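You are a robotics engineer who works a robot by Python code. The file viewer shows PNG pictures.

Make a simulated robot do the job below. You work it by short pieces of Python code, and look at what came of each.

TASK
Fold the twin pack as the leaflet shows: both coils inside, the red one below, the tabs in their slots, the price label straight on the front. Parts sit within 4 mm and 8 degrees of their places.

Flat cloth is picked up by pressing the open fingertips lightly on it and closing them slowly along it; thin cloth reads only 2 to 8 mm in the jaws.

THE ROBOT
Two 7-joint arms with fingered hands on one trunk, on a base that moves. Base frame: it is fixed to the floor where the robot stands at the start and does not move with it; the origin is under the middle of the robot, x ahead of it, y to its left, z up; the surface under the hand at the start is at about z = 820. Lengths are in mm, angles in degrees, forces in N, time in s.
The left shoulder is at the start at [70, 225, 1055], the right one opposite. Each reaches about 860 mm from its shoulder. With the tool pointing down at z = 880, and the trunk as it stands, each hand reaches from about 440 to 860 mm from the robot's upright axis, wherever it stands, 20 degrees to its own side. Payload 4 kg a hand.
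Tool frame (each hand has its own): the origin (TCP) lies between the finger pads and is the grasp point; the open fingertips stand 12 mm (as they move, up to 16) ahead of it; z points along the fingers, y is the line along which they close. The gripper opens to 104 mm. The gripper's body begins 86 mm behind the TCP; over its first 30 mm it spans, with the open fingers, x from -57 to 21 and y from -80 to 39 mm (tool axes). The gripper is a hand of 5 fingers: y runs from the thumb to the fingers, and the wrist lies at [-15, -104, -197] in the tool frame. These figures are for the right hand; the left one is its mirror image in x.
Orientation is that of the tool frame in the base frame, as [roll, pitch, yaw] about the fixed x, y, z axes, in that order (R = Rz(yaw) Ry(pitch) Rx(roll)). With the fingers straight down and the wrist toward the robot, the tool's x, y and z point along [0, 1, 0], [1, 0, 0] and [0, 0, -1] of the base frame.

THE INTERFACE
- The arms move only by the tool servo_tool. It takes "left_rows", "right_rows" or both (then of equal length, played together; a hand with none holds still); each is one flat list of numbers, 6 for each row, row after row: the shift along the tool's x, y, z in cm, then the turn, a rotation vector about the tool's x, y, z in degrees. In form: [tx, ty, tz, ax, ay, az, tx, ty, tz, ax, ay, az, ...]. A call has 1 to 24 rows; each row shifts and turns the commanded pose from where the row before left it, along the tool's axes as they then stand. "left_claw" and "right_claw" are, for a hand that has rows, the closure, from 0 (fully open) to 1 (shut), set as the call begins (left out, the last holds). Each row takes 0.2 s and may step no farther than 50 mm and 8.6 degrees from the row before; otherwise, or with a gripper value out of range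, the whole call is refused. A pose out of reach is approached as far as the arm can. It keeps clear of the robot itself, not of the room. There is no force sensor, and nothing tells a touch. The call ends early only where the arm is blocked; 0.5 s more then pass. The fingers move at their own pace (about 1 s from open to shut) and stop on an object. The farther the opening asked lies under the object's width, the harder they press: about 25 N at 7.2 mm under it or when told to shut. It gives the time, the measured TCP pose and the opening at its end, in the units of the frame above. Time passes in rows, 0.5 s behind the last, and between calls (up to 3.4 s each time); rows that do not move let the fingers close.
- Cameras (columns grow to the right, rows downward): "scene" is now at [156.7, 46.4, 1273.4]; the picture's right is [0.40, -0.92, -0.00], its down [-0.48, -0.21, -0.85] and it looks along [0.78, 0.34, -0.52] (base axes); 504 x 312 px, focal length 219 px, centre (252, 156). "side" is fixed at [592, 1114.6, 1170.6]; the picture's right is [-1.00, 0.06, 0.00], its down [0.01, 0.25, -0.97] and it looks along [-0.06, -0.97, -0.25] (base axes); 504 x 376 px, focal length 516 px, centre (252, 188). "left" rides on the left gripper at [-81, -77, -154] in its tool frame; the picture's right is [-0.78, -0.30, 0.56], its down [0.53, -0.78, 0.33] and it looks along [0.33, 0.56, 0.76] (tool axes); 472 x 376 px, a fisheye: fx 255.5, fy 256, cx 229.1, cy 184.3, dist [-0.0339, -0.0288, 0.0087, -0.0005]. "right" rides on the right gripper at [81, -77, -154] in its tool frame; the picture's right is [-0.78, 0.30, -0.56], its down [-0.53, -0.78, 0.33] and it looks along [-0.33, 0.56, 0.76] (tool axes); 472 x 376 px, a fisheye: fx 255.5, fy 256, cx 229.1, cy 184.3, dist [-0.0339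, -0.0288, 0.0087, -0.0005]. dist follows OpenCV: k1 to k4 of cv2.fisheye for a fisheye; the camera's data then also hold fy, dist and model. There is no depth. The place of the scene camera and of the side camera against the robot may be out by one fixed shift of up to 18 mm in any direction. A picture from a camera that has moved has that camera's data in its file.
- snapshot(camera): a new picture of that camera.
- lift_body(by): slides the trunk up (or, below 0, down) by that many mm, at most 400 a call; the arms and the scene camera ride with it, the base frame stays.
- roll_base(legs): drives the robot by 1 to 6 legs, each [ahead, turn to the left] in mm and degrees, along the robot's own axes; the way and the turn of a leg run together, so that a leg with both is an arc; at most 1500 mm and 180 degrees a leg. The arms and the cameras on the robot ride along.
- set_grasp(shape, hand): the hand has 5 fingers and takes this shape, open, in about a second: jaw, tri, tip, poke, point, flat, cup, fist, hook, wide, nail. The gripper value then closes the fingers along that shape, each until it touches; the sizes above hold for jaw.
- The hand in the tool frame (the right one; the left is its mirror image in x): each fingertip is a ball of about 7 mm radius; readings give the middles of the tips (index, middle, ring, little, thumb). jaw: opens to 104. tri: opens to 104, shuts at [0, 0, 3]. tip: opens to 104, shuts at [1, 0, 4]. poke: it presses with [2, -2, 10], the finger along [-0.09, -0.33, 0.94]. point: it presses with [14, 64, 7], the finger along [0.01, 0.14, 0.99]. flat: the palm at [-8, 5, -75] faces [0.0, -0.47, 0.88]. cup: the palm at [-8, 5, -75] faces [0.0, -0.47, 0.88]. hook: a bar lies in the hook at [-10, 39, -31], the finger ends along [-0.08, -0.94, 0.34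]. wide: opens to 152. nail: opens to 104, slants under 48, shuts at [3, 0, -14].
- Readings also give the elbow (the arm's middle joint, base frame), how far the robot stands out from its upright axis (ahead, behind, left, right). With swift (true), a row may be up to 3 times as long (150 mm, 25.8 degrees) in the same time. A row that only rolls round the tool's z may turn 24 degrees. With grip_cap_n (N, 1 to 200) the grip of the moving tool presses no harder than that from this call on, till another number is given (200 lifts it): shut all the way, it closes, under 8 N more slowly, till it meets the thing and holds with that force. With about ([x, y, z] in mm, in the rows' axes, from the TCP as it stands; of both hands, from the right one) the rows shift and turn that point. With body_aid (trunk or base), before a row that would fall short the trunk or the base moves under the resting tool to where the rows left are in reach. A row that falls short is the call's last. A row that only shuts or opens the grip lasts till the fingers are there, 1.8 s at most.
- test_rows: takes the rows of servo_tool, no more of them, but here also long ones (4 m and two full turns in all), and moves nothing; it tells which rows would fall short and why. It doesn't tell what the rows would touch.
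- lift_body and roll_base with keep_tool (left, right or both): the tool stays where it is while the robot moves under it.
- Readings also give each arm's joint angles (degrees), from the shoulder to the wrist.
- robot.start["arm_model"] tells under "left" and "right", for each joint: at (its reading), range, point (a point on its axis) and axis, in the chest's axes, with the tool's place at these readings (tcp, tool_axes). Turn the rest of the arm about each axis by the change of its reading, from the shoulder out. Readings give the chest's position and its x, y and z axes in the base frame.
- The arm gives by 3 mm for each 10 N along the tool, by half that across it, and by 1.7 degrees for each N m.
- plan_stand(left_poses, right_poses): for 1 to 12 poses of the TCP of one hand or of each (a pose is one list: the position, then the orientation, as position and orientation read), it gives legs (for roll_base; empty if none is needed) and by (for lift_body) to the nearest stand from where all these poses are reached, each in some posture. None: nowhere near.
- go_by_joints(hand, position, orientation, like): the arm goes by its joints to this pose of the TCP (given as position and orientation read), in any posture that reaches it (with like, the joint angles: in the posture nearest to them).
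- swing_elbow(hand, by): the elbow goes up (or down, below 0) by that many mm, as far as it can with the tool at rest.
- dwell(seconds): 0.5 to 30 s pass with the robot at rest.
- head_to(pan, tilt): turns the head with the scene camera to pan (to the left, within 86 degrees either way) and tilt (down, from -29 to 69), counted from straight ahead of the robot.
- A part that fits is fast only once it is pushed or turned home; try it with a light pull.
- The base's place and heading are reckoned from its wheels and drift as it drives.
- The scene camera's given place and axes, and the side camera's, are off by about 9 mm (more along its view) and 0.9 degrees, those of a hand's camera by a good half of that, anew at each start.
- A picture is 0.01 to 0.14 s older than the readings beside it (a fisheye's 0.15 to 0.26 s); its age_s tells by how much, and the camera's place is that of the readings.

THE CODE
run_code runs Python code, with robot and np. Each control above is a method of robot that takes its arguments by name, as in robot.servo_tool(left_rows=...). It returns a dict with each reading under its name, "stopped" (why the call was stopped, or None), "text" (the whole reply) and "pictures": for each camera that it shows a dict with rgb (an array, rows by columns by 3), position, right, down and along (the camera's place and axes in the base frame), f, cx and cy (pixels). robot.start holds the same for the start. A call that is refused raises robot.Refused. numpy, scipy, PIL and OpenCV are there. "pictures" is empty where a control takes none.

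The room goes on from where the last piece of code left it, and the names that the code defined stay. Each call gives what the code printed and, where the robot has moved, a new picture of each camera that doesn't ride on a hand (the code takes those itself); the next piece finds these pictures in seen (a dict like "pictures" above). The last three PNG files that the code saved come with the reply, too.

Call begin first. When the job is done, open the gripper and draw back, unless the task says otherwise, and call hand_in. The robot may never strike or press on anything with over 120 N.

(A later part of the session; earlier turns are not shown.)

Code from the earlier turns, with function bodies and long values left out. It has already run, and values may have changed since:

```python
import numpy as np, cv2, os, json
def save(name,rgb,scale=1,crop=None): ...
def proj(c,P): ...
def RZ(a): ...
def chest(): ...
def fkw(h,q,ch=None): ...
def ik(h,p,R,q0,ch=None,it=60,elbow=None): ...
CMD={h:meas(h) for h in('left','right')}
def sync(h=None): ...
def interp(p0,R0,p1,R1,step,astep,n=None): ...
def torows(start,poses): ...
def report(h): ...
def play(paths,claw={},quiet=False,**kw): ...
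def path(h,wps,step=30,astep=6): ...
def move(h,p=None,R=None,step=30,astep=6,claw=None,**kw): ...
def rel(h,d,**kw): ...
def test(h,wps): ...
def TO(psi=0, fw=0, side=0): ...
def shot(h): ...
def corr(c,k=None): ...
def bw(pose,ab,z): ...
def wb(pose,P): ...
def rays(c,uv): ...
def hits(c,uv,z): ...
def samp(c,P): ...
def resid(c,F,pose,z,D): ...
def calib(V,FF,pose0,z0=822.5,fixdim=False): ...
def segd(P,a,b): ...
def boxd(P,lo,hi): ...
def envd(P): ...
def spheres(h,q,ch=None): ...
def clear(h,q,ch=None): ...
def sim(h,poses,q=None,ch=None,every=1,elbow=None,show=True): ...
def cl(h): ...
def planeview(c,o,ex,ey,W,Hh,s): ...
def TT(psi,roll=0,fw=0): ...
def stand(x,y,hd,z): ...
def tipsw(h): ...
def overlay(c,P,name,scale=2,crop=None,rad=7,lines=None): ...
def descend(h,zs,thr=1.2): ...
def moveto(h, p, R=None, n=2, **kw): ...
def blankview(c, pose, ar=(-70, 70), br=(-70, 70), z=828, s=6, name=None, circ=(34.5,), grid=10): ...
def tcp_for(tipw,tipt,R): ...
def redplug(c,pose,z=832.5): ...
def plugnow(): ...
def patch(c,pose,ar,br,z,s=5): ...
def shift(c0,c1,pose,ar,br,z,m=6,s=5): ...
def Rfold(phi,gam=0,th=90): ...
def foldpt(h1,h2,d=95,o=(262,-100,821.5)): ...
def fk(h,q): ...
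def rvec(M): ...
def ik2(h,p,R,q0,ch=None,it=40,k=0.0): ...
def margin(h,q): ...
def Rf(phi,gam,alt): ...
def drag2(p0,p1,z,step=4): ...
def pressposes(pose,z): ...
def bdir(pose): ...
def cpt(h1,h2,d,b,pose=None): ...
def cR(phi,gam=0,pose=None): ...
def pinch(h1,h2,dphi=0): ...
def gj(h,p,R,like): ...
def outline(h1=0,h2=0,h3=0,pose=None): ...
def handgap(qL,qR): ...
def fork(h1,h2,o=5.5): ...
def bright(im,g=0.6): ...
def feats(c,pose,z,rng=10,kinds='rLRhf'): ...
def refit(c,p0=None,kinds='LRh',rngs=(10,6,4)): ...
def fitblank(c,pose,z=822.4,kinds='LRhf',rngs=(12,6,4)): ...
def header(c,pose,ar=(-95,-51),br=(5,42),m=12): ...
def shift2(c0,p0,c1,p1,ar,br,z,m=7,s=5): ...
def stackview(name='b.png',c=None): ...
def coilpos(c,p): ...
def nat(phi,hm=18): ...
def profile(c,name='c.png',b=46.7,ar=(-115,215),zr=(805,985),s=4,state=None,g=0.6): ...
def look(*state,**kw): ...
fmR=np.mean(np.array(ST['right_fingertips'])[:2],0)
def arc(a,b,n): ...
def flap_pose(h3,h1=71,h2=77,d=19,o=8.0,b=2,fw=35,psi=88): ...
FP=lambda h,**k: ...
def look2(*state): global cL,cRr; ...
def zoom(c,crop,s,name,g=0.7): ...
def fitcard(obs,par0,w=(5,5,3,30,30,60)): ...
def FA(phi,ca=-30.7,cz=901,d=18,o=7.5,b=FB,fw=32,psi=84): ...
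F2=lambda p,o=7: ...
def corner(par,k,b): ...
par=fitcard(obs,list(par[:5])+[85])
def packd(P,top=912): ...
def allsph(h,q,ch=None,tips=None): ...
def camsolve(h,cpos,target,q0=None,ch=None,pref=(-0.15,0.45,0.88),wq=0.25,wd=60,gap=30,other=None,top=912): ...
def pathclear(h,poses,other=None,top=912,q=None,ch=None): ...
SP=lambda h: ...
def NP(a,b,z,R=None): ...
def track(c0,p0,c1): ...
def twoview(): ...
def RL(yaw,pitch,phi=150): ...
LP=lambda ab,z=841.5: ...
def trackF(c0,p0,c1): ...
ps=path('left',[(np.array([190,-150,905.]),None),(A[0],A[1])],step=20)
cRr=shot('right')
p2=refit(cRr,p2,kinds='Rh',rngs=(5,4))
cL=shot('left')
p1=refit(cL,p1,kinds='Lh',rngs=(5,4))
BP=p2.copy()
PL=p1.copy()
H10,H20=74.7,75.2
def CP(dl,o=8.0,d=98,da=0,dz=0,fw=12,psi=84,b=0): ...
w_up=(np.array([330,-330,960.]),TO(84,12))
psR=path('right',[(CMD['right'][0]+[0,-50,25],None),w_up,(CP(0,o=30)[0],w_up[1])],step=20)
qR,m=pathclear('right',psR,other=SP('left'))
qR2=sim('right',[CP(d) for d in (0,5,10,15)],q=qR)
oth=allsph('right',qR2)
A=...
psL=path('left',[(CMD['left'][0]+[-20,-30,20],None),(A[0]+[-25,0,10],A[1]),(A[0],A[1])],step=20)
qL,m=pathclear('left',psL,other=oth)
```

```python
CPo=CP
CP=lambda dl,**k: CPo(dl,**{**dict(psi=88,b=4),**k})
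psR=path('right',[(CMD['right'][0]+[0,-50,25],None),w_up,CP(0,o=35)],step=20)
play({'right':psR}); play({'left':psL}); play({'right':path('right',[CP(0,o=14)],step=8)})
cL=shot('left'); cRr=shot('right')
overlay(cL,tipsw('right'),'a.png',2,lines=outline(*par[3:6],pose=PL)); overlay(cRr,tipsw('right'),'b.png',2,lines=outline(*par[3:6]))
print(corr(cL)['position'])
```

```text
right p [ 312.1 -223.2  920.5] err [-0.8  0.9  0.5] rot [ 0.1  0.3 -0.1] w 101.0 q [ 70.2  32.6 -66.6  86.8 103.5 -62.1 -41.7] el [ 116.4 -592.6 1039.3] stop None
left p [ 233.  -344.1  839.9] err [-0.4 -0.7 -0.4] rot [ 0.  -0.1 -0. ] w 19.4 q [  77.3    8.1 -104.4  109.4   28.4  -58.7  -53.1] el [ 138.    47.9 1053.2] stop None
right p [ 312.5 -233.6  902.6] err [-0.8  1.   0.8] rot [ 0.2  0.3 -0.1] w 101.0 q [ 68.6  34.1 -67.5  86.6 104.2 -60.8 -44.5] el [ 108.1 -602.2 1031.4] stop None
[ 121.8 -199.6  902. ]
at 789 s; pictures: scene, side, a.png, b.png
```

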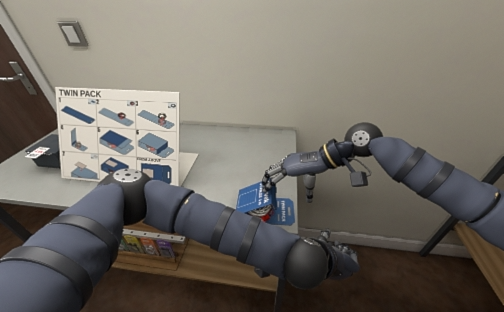

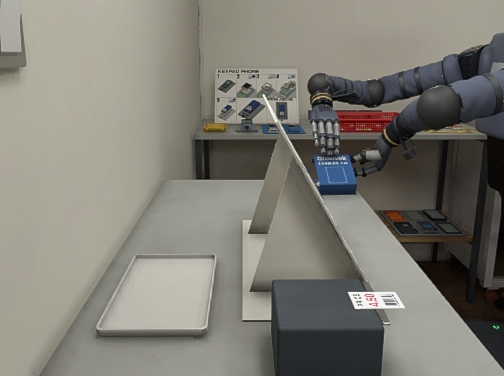

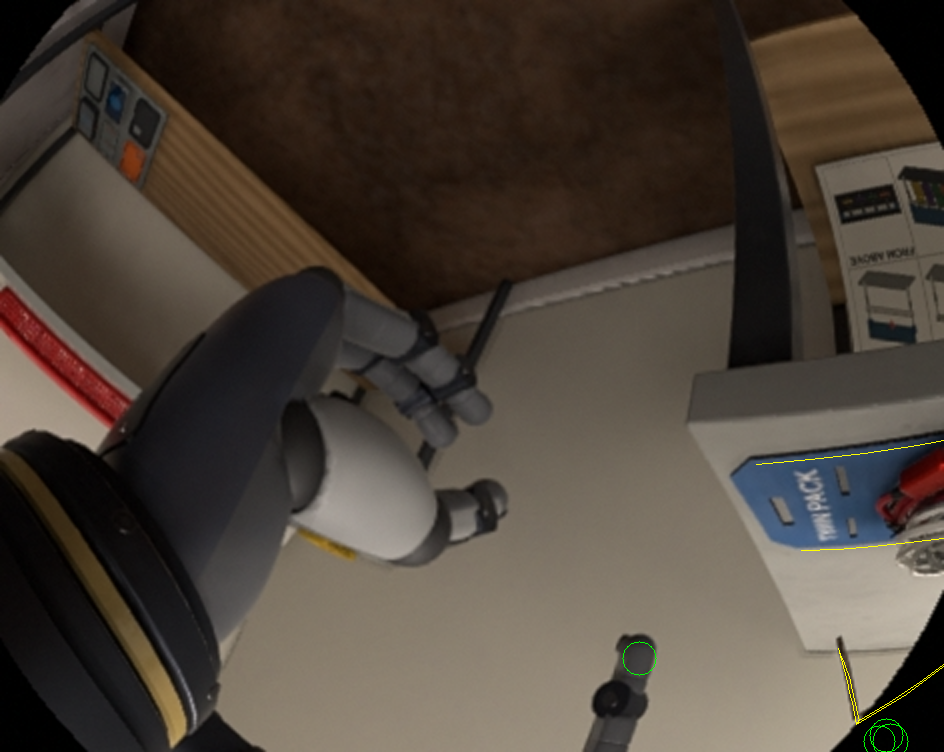

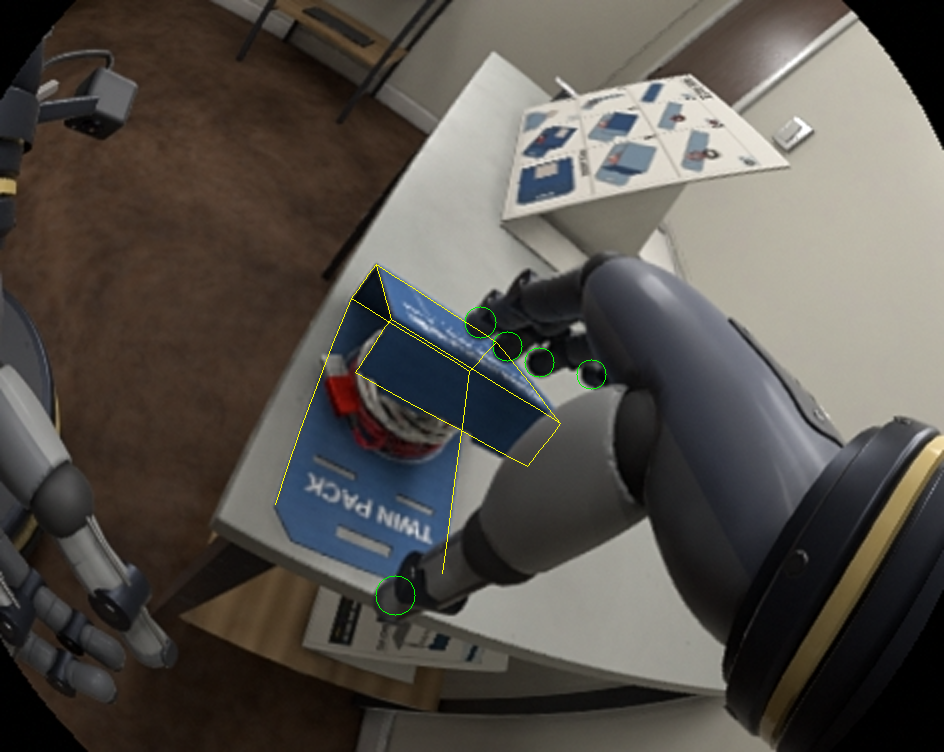

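```python
p_,R_=CMD['left']; C=p_+R_@np.array([-81,-77,-154.]); Rz=RZ(13)
pn=C+[-8,-5,0]+Rz@(p_-C); qL=sim('left',path('left',[(pn,Rz@R_)])); print(handgap(qL,qR2),pn)
play({'left':path('left',[(pn,Rz@R_)])})
play({'right':[CP(0,o=11),CP(0)]+[CP(d) for d in np.arange(1,11.6,0.75)]})
cL=shot('left'); cRr=shot('right')
st=(H10+11.5,H20+11.5,88)
def prof(c,name,state,b=35,ar=(-100,0),zr=(810,875),s=10):
    global BP
    o=BP; BP=PL; profile(c,name,b=b,ar=ar,zr=zr,s=s,state=state); BP=o
prof(cL,'a.png',None); overlay(cRr,tipsw('right'),'b.png',4,crop=(120,110,320,300),lines=outline(*st)); save('c.png',cL['rgb'],2)
```

```text
left q [  75.4    7.1 -102.5  107.2   26.3  -67.8  -45.4] ikerr 0.0 elbow [ 137.9   41.5 1042.7] {'leaf': (256, 'upper'), 'wall': (533, 'thumb'), 'table': (56, 'thumb'), 'disp': (502, 'upper')}
(44, 'palm', 'cam') [ 255.4 -320.5  840.3]
left p [ 254.  -321.1  840.7] err [-1.4 -0.6  0.4] rot [0.1 0.  0.3] w 19.4 q [  75.3    6.8 -102.3  107.    26.4  -68.3  -45.4] el [ 137.1   41.9 1042.4] stop None
right p [ 313.1 -259.3  862.6] err [-1.3 -0.6  1. ] rot [ 0.2  0.3 -0.1] w 101.0 q [ 63.8  36.3 -66.7  85.3 104.6 -59.9 -50.5] el [  96.1 -612.  1013.5] stop None
at 795 s; pictures: scene, side, a.png, b.png, c.png
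```

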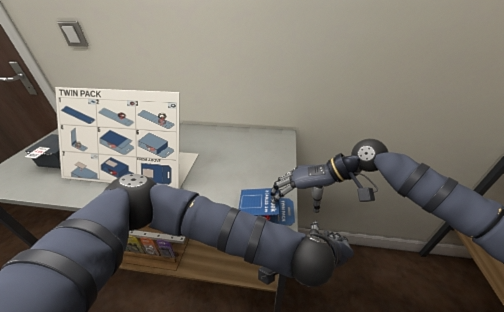

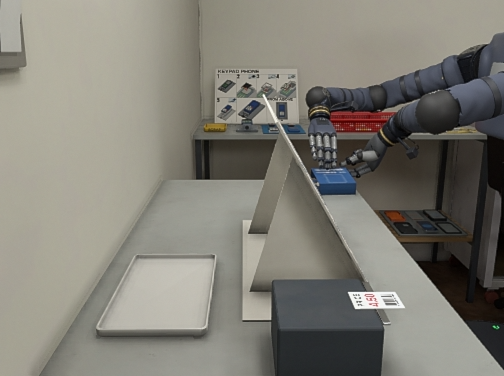

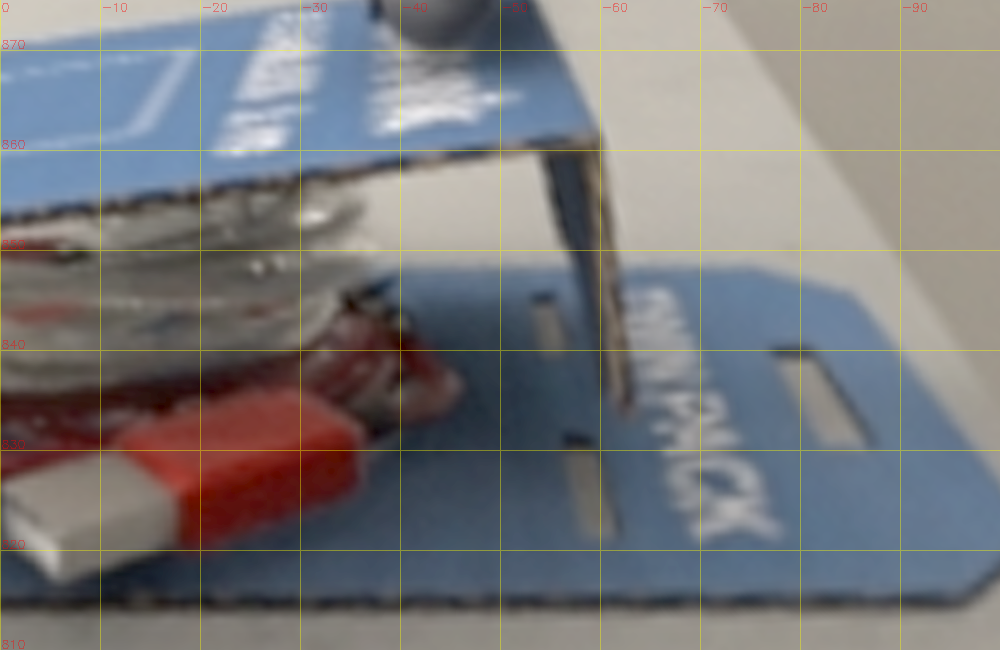

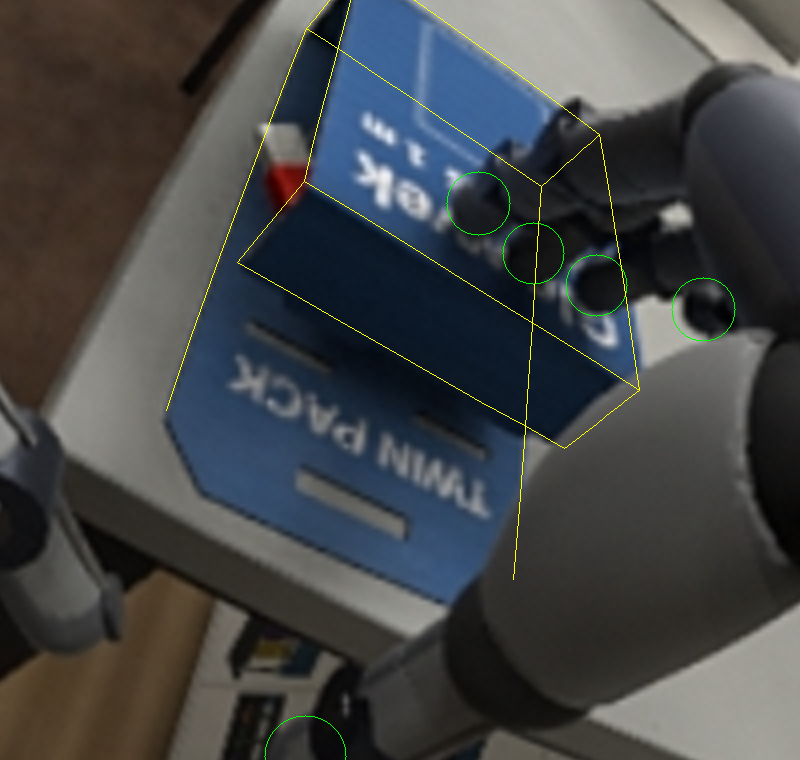

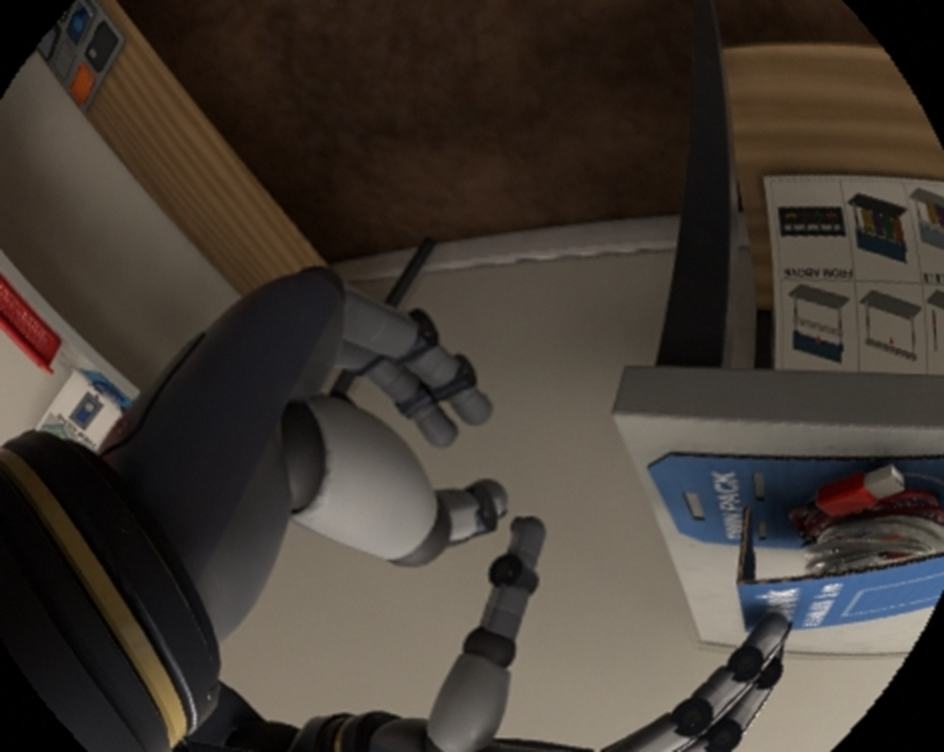

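```python
play({'right':[CP(d) for d in (12,12.5,13,13.5,13.9)]})
cL=shot('left'); cRr=shot('right')
prof(cL,'a.png',None,ar=(-90,-20),zr=(812,868),s=14); zoom(cRr,(160,170,280,270),8,'b.png',g=0.55)
```

```text
right p [ 313.9 -262.2  854.9] err [-0.6 -1.   1.4] rot [ 0.2  0.3 -0.1] w 101.0 q [ 63.   36.3 -66.7  84.8 104.6 -59.6 -51.6] el [  95.  -610.7 1011.5] stop None
at 797 s; pictures: scene, side, a.png, b.png
```

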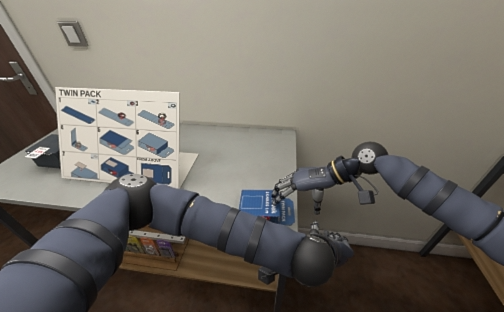

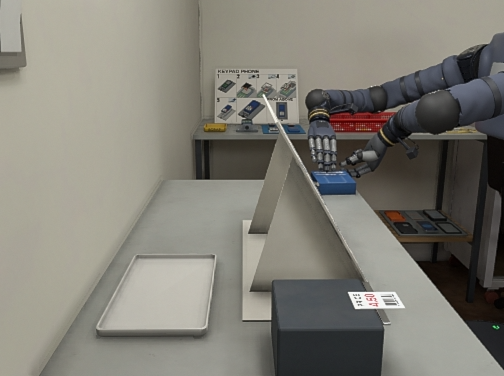

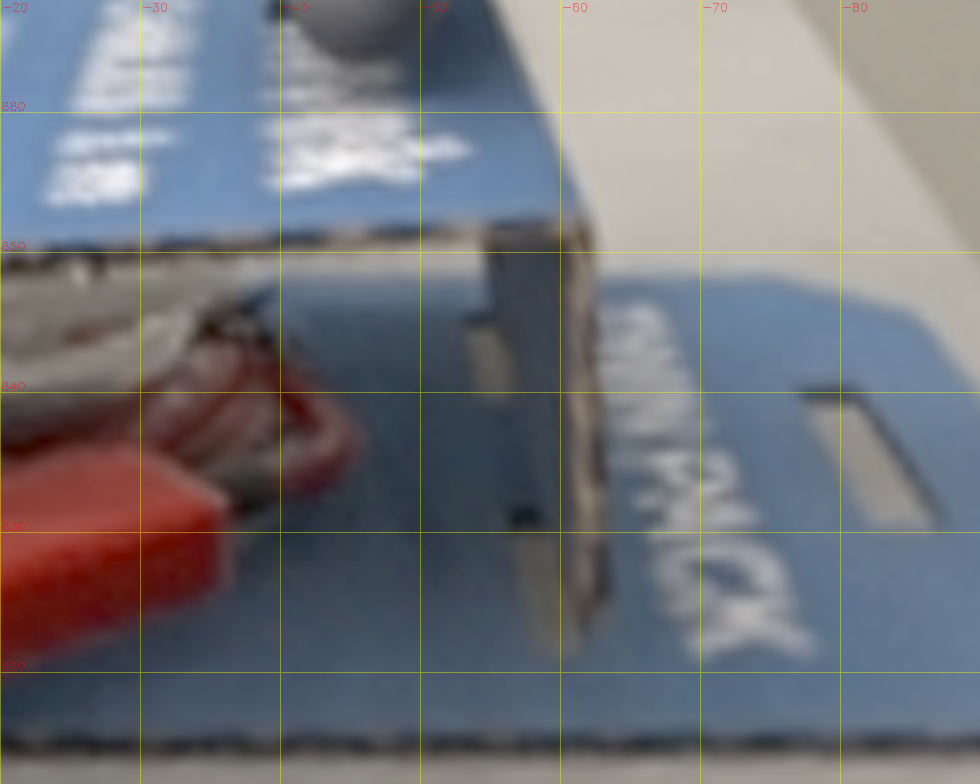

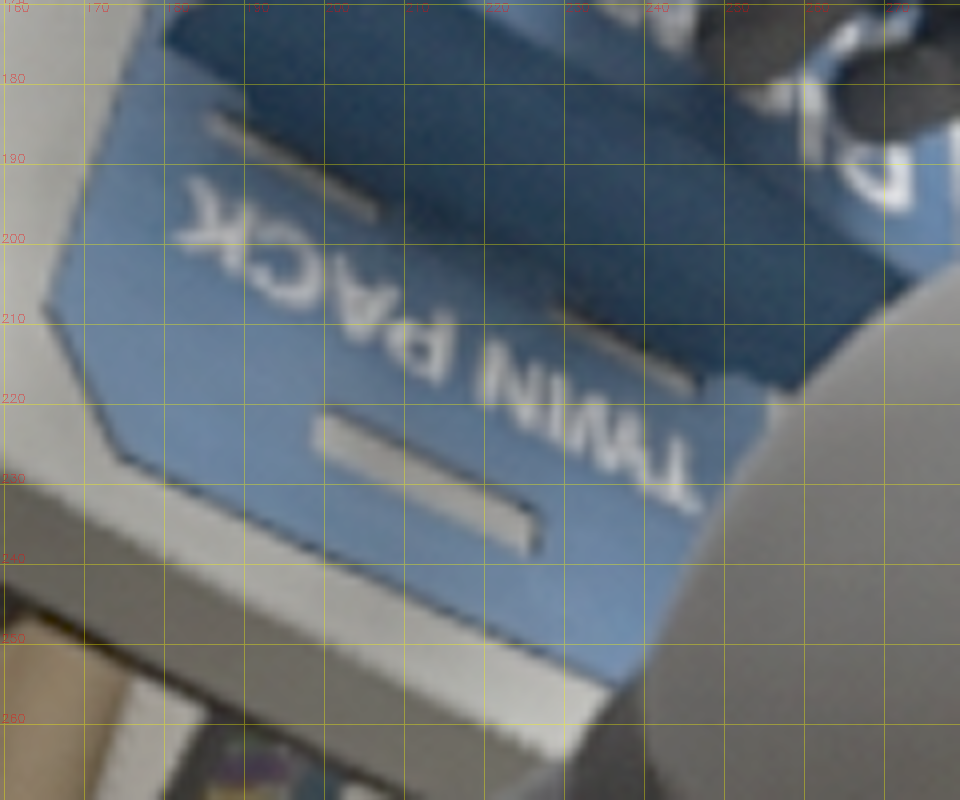

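```python
play({'right':[CP(13.9,da=0.8),CP(13.9,da=1.5),CP(13.9,da=1.5)]})
cL=shot('left'); prof(cL,'c.png',None,ar=(-80,-40),zr=(812,860),s=14)
play({'right':[CP(14.2,da=1.5),CP(14.5,da=1.5),CP(14.7,da=1.5)]})
cL=shot('left'); cRr=shot('right')
prof(cL,'a.png',None,ar=(-80,-40),zr=(812,860),s=14); zoom(cRr,(160,160,280,260),8,'b.png',g=0.55)
```

```text
right p [ 313.7 -260.3  855.7] err [-0.7 -0.6  2.2] rot [ 0.2  0.3 -0.1] w 101.0 q [ 62.9  36.2 -66.7  84.9 104.4 -59.5 -51.4] el [  95.  -610.7 1011.5] stop None
right p [ 312.7 -260.8  851.7] err [-1.7 -0.4  0.9] rot [ 0.2  0.3 -0.1] w 101.0 q [ 62.7  36.3 -66.7  84.8 104.4 -59.4 -51.7] el [  92.3 -610.5 1011.1] stop None
at 801 s; pictures: scene, side, c.png, a.png, b.png
```

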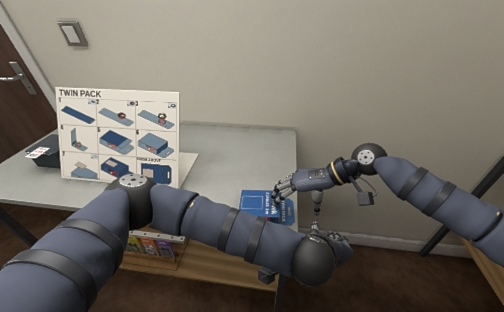

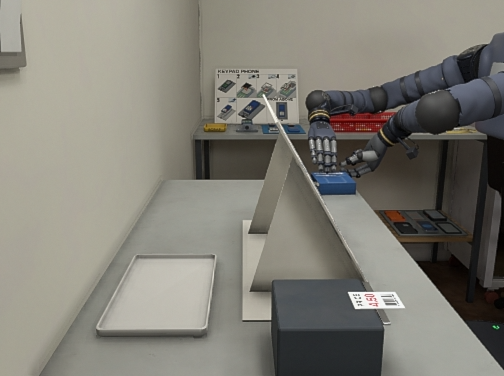

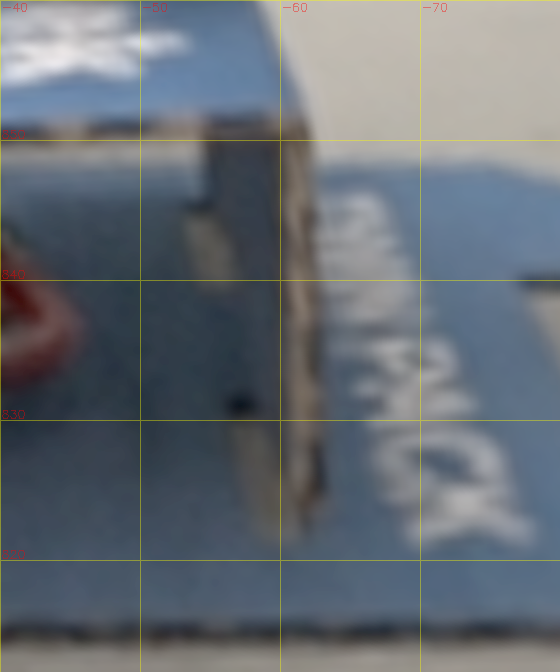

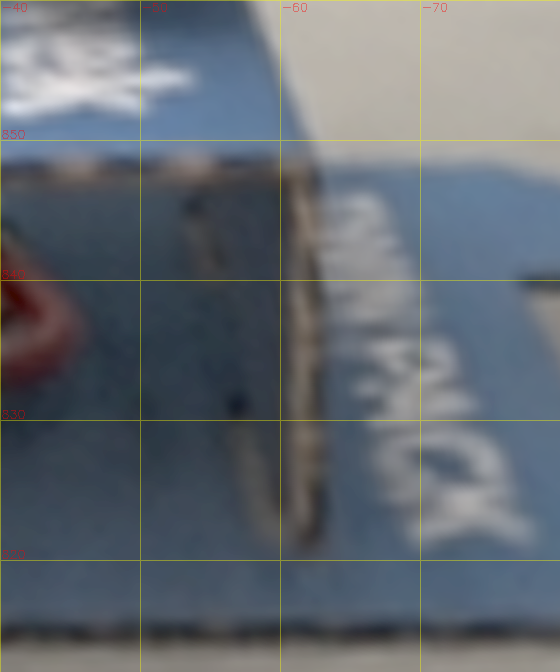

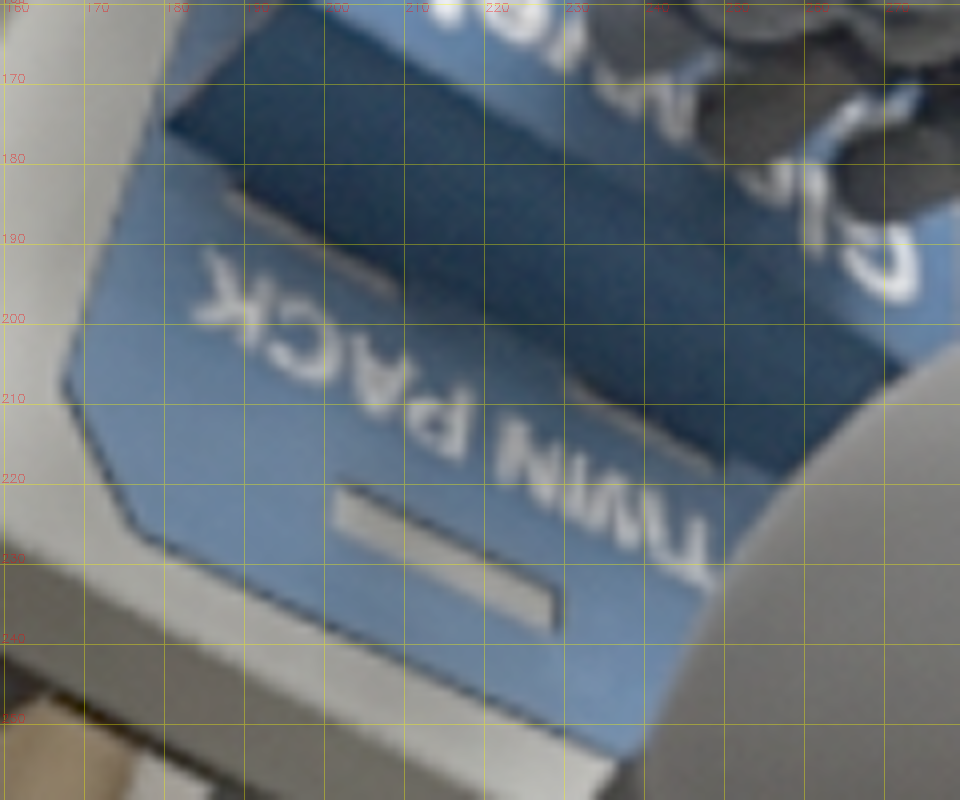

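```python
def step_dn(dz,da=1.5):
    global cL,cRr
    play({'right':[CP(14.7,da=da,dz=dz)]*2})
    cL=shot('left'); cRr=shot('right'); print(tipsw('right')[:2].round(1))
step_dn(-1); step_dn(-2)
prof(cL,'a.png',None,ar=(-80,-40),zr=(808,860),s=14); zoom(cRr,(160,160,280,260),8,'b.png',g=0.55)
```

```text
right p [ 312.7 -260.6  850.7] err [-1.7 -0.2  0.9] rot [ 0.2  0.3 -0.1] w 101.0 q [ 62.6  36.2 -66.7  84.7 104.4 -59.4 -51.9] el [  93.5 -613.6 1010.4] stop None
[[ 309.3 -201.8  860.9]
 [ 326.4 -202.8  859.4]]
right p [ 312.8 -259.2  850.1] err [-1.6  1.2  1.3] rot [ 0.2  0.2 -0.1] w 101.0 q [ 62.5  36.1 -66.7  84.6 104.4 -59.3 -51.9] el [  92.7 -611.8 1007.2] stop None
[[ 309.3 -200.6  860. ]
 [ 326.2 -200.   858.8]]
at 804 s; pictures: scene, side, a.png, b.png
```

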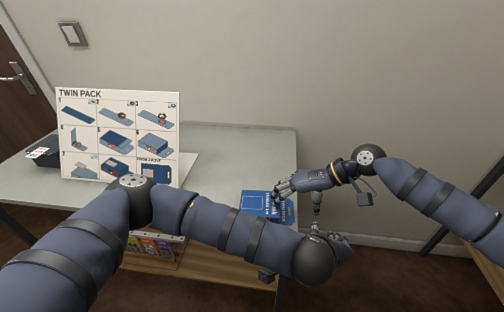

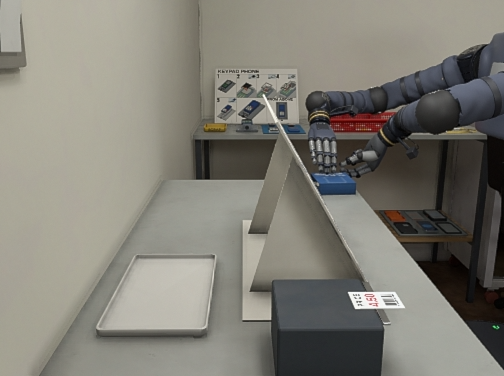

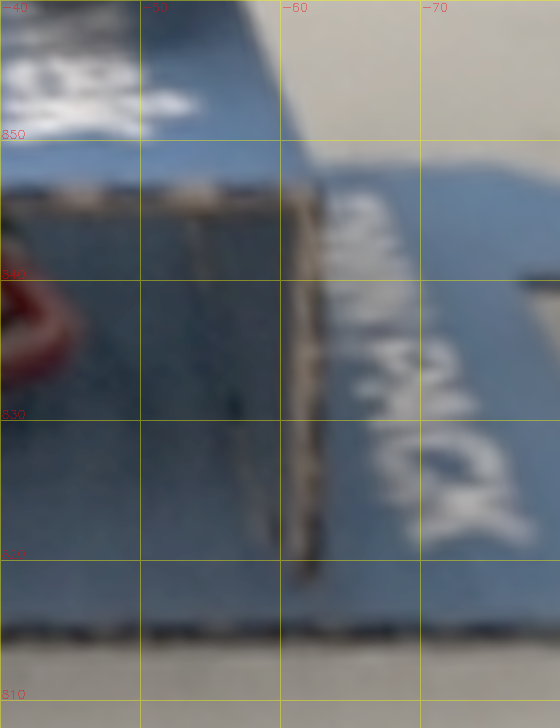

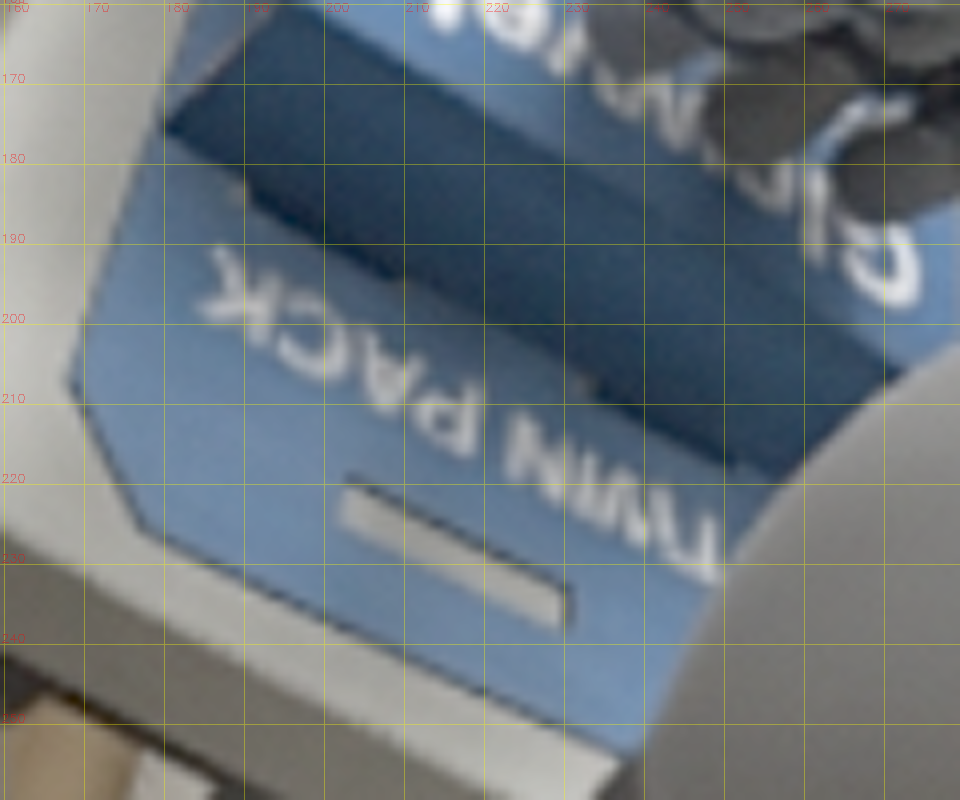

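```python
cLref=cL
def pimg(c,ar,zr,b=46.7,s=10,cam=None):
    cam=cLref if cam is None else cam
    a=np.arange(ar[1],ar[0],-1/s); z=np.arange(zr[1],zr[0],-1/s); A_,Z_=np.meshgrid(a,z)
    Pw=bw(PL,np.stack([A_,np.full_like(A_,b)],-1),0); Pw[...,2]=Z_
    uv=proj(corr(cam),Pw).astype(np.float32)
    return cv2.remap(np.asarray(c['rgb']).astype(np.uint8),uv[...,0],uv[...,1],cv2.INTER_CUBIC)
def ptrack(c,ar,zr,m=6,s=10):
    T=pimg(cLref,ar,zr); B_=pimg(c,(ar[0]-m,ar[1]+m),(zr[0]-m,zr[1]+m))
    r=cv2.matchTemplate(B_,T,cv2.TM_CCOEFF_NORMED); _,mx,_,l=cv2.minMaxLoc(r); return round(m-l[0]/s,1),round(m-l[1]/s,1),round(mx,2)
def ptr(c): return dict(cover=ptrack(c,(-52,-20),(848,860)),base=ptrack(c,(-100,-66),(818,846)))
for dz in (-3,-4,-5,-6):
    step_dn(dz); print(dz,ptr(cL))
prof(cL,'a.png',None,ar=(-80,-40),zr=(808,860),s=14); zoom(cRr,(160,160,280,260),8,'b.png',g=0.55)
```

```text
right p [ 313.8 -259.5  849.7] err [-0.6  0.9  1.9] rot [ 0.2  0.3 -0.1] w 101.0 q [ 62.5  36.1 -66.7  84.5 104.3 -59.3 -51.9] el [  92.6 -609.4 1007.9] stop None
[[ 310.4 -200.7  860.1]
 [ 326.6 -202.   857.7]]
-3 {'cover': (0.0, 0.0, 1.0), 'base': (0.0, 0.0, 1.0)}
right p [ 312.8 -260.8  849.9] err [-1.6 -0.4  3.1] rot [ 0.3  0.2 -0.1] w 101.0 q [ 62.3  36.1 -66.7  84.4 104.4 -59.2 -52.2] el [  90.6 -608.7 1009. ] stop None
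[[ 309.3 -202.   860. ]
 [ 326.  -201.8  858.3]]
-4 {'cover': (-0.2, -0.8, 0.99), 'base': (0.0, 0.0, 1.0)}
right p [ 312.7 -260.8  849.5] err [-1.7 -0.4  3.7] rot [ 0.4  0.2 -0.1] w 100.8 q [ 62.2  36.1 -66.6  84.3 104.5 -59.2 -52.4] el [  92.1 -611.  1004. ] stop None
[[ 308.8 -202.4  859.8]
 [ 325.6 -202.2  858.1]]
-5 {'cover': (-0.1, -0.8, 0.99), 'base': (0.1, 0.0, 1.0)}
right p [ 314.5 -260.7  848.9] err [ 0.1 -0.3  4.1] rot [ 0.4 -0.  -0. ] w 101.1 q [ 62.1  36.1 -66.6  84.5 104.3 -59.  -52.5] el [  93.2 -609.1 1008. ] stop None
[[ 311.  -202.   859.7]
 [ 327.2 -203.1  857.8]]
-6 {'cover': (-0.1, -0.9, 0.99), 'base': (0.1, 0.0, 1.0)}
at 810 s; pictures: scene, side, a.png, b.png
```

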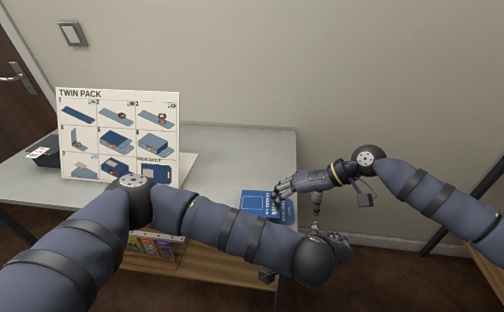

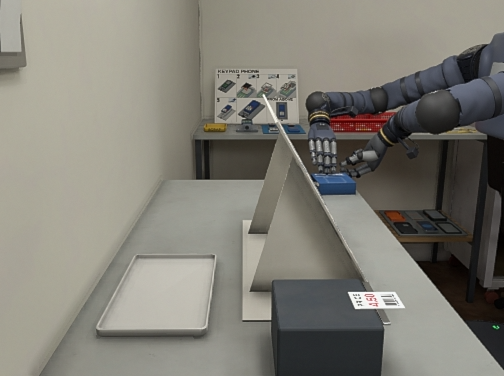

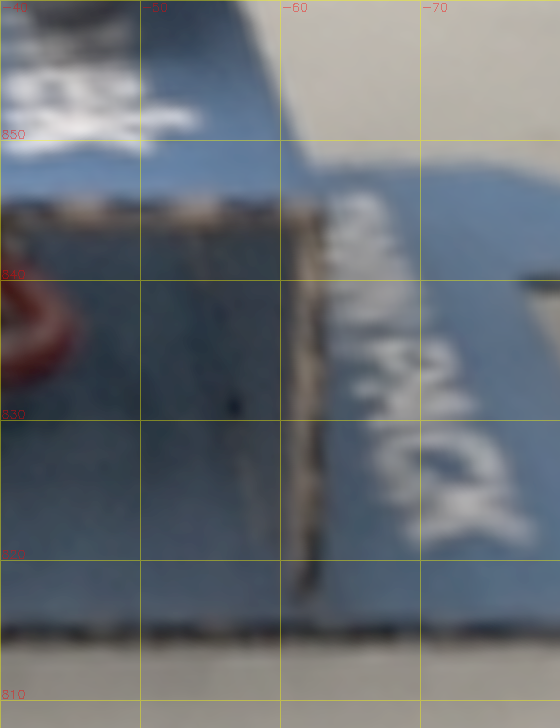

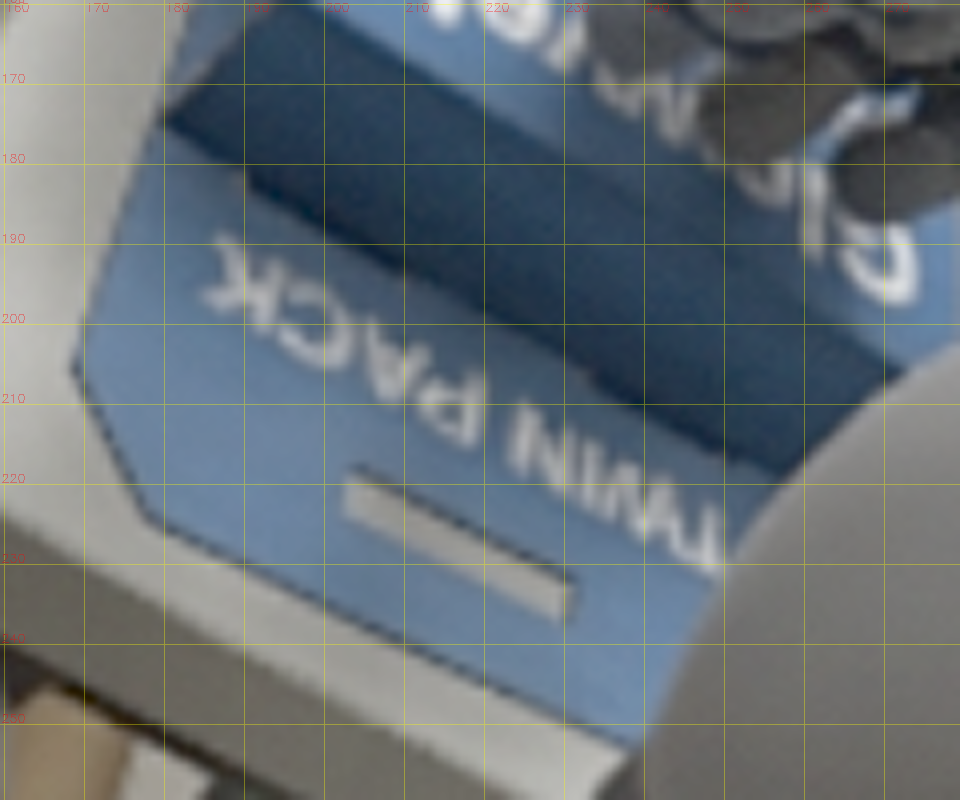

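```python
for dz in (-3,-1,1,3,6):
    step_dn(dz); print(dz,ptr(cL))
prof(cL,'a.png',None,ar=(-80,-40),zr=(808,860),s=14); zoom(cRr,(160,160,280,260),8,'b.png',g=0.55)
```

```text
right p [ 313.7 -259.3  849.4] err [-0.7  1.1  1.6] rot [ 0.1 -0.  -0. ] w 101.4 q [ 62.3  36.1 -66.6  84.5 104.2 -59.3 -52.1] el [  92.  -612.5 1012.3] stop None
[[ 310.2 -200.6  859.3]
 [ 326.7 -202.   857.7]]
-3 {'cover': (-0.4, -0.8, 0.99), 'base': (-0.1, 0.0, 1.0)}
right p [ 312.7 -260.9  850.7] err [-1.7 -0.5  0.9] rot [-0.1  0.   0.1] w 101.0 q [ 62.6  36.3 -66.7  84.9 104.  -59.4 -51.6] el [  92.6 -615.  1010.1] stop None
[[ 309.2 -201.2  860.6]
 [ 326.4 -201.3  859. ]]
-1 {'cover': (-0.2, -0.7, 0.99), 'base': (0.0, 0.0, 1.0)}
right p [ 312.  -260.5  852.9] err [-2.4 -0.1  1.1] rot [-0.1  0.   0.1] w 100.9 q [ 62.7  36.2 -66.6  84.9 104.  -59.5 -51.4] el [  94.  -611.3 1009.9] stop None
[[ 308.3 -201.8  862.7]
 [ 325.5 -201.9  861.1]]
1 {'cover': (-0.2, -0.7, 0.99), 'base': (-0.1, 0.0, 1.0)}
right p [ 314.3 -259.5  853.6] err [-0.1  0.9 -0.2] rot [-0.1  0.   0.1] w 100.9 q [ 64.   36.6 -68.1  85.1 105.2 -58.9 -51.3] el [  94.1 -610.7 1013.5] stop None
[[ 310.7 -201.   863.5]
 [ 327.9 -201.1  861.9]]
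3 {'cover': (-0.2, -0.9, 0.99), 'base': (0.0, -0.1, 0.99)}
right p [ 311.9 -261.   857. ] err [-2.5 -0.6  0.2] rot [-0.1  0.   0.1] w 100.9 q [ 64.2  36.7 -67.9  85.5 105.1 -59.1 -50.9] el [  93.9 -614.7 1011.9] stop None
[[ 308.3 -202.4  866.6]
 [ 325.5 -202.5  865. ]]
6 {'cover': (-0.2, -0.7, 0.98), 'base': (-0.1, 0.0, 0.99)}
at 819 s; pictures: scene, side, a.png, b.png
```

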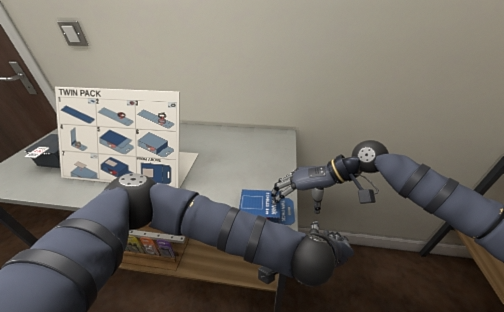

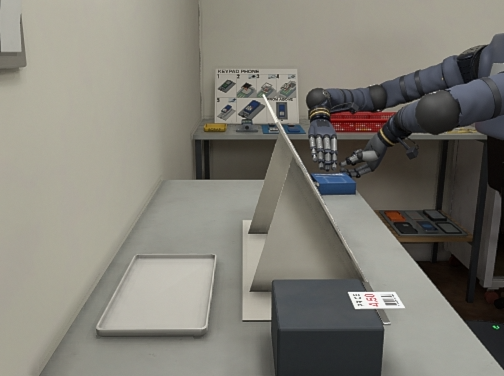

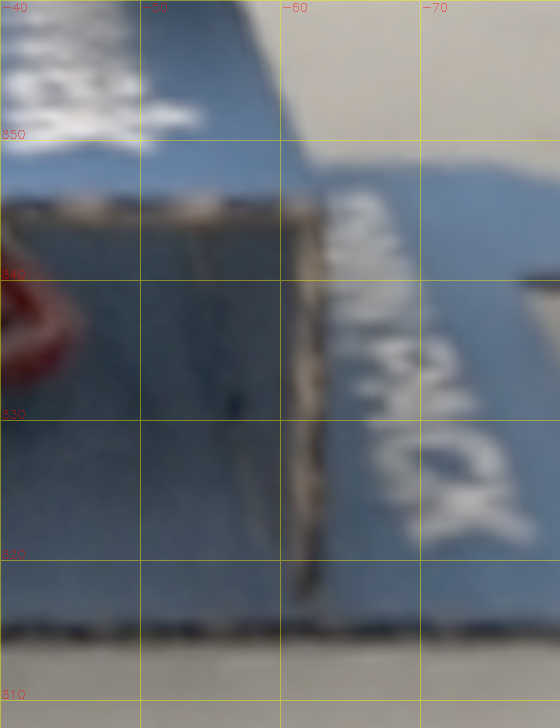

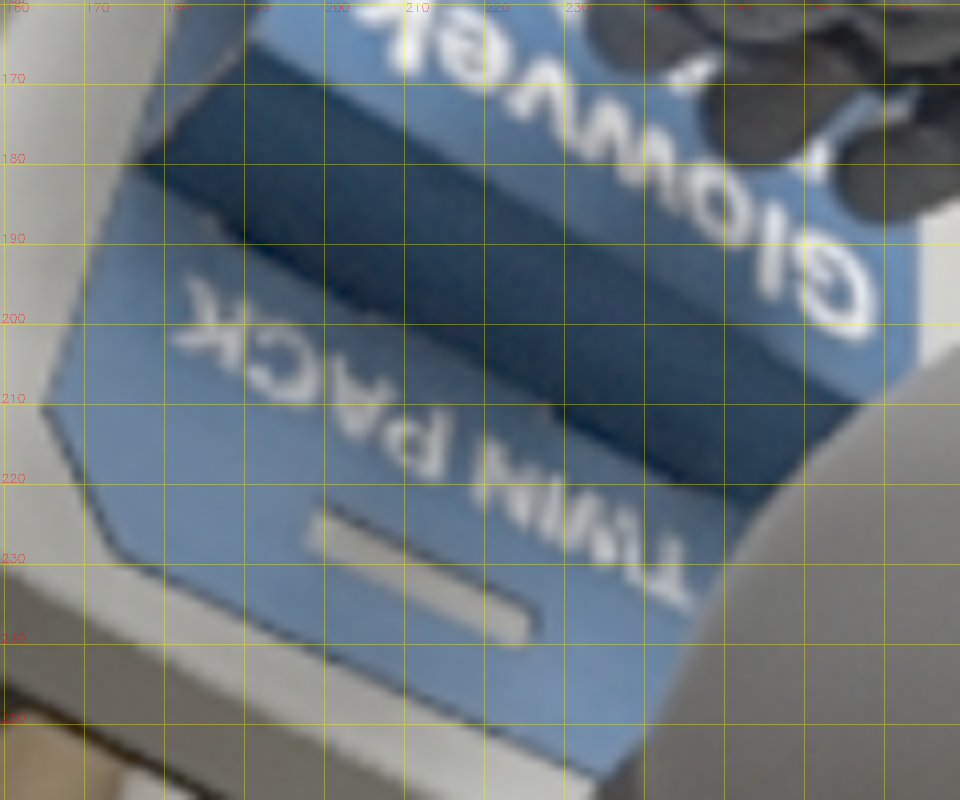

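```python
p_,R_=CMD['right']; play({'right':path('right',[(p_+[0,0,50],None)])})
cL=shot('left'); print(ptr(cL)); prof(cL,'c.png',None,b=46.7,ar=(-110,40),zr=(805,875),s=7)
p_,R_=CMD['left']
psL=path('left',[(p_+[-60,20,10],None),(p_+[-60,160,60],None)],step=25); qL,m=pathclear('left',psL,other=SP('right'),top=853)
if m>15: play({'left':psL})
B=camsolve('right',bw(BP,[5,0],1040),bw(BP,[5,0],850),gap=35,other=SP('left'),wq=0.2,pref=(0.05,0.4,0.9),top=853)
ps=path('right',[(CMD['right'][0]+[0,0,30],None),(B[0],B[1])],step=20); q,m=pathclear('right',ps,other=SP('left'),top=853)
```

```text
right p [ 313.3 -261.1  908.8] err [-1.1 -0.7  2. ] rot [-0.1  0.   0.1] w 100.9 q [ 68.5  37.2 -65.9  87.4 105.9 -63.  -46.3] el [ 100.7 -615.7 1036.8] stop None
{'cover': (-0.3, -0.7, 0.95), 'base': (-0.1, 0.0, 0.94)}
left q [  83.   37. -103.  140.   28.  -70.  -46.] ikerr 0.0 {'pack': 61, 'other': 59, 'leaf': 254, 'wall': 516, 'table': 37, 'disp': 424}
left p [ 193.3 -160.4  899.8] err [-2.1  0.1 -0.5] rot [0.1 0.  0.1] w 19.4 q [  82.9   36.8 -103.5  140.2   27.5  -70.8  -45.5] el [  87.4  201.6 1089.9] stop None
right q [ 85.   1. -85.  46.  82. -70. -23.] cam [ 316. -156. 1043.] dir [0.1 0.3 0.9] tcp [ 423. -171.  887.] viol 0.3 turn 38
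right q [ 85.   1. -84.  46.  82. -70. -23.] ikerr 0.0 {'pack': 35, 'other': 102, 'leaf': 183, 'wall': 279, 'table': 34, 'disp': 625}
at 822 s; pictures: scene, side, c.png
```

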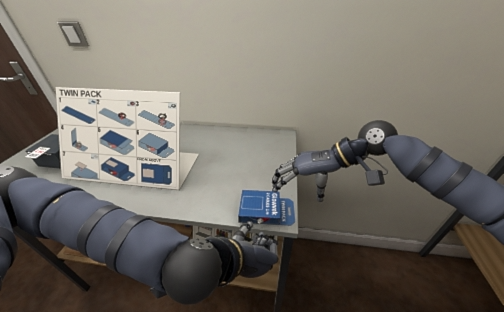

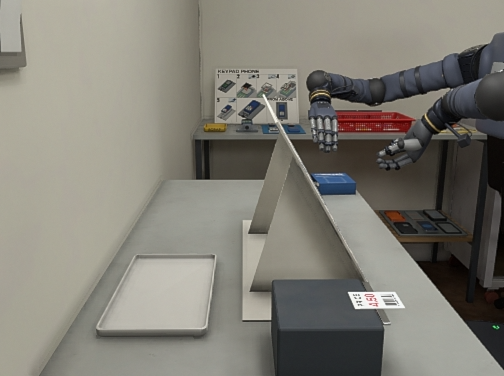

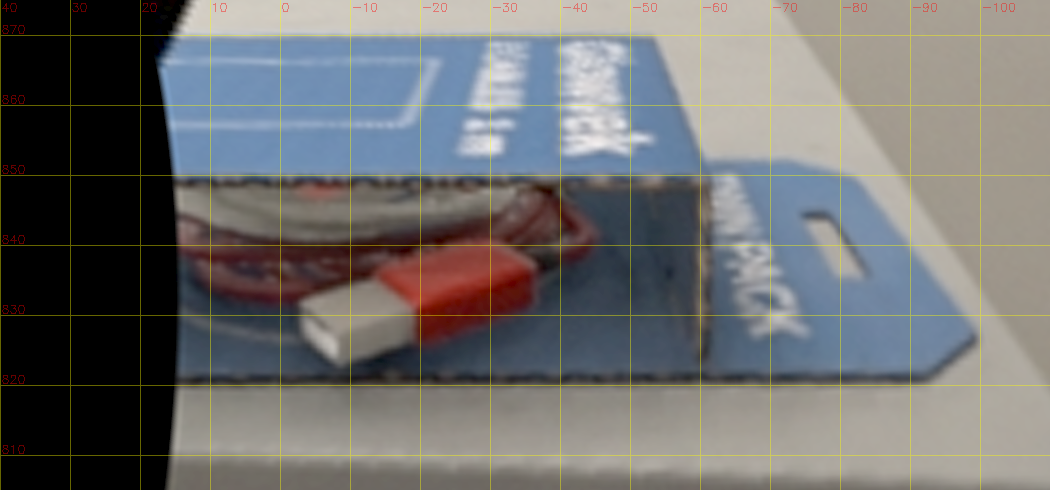

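```python
play({'right':ps}); cRr=shot('right'); save('b.png',cRr['rgb'],2); print(corr(cRr)['position'])
TV0=cRr
save('a.png',blankview(corr(cRr),BP,ar=(-110,70),br=(-62,62),z=850.7,s=7,circ=()))
```

```text
right p [ 422.6 -171.9  887.2] err [-0.5 -0.9  0.6] rot [0.1 0.1 0.1] w 100.9 q [ 85.    1.  -83.3  46.1  81.4 -70.3 -22.8] el [ 164.3 -413.9 1103.3] stop None
[ 320.3 -163.3 1043.6]
at 825 s; pictures: scene, side, b.png, a.png
```

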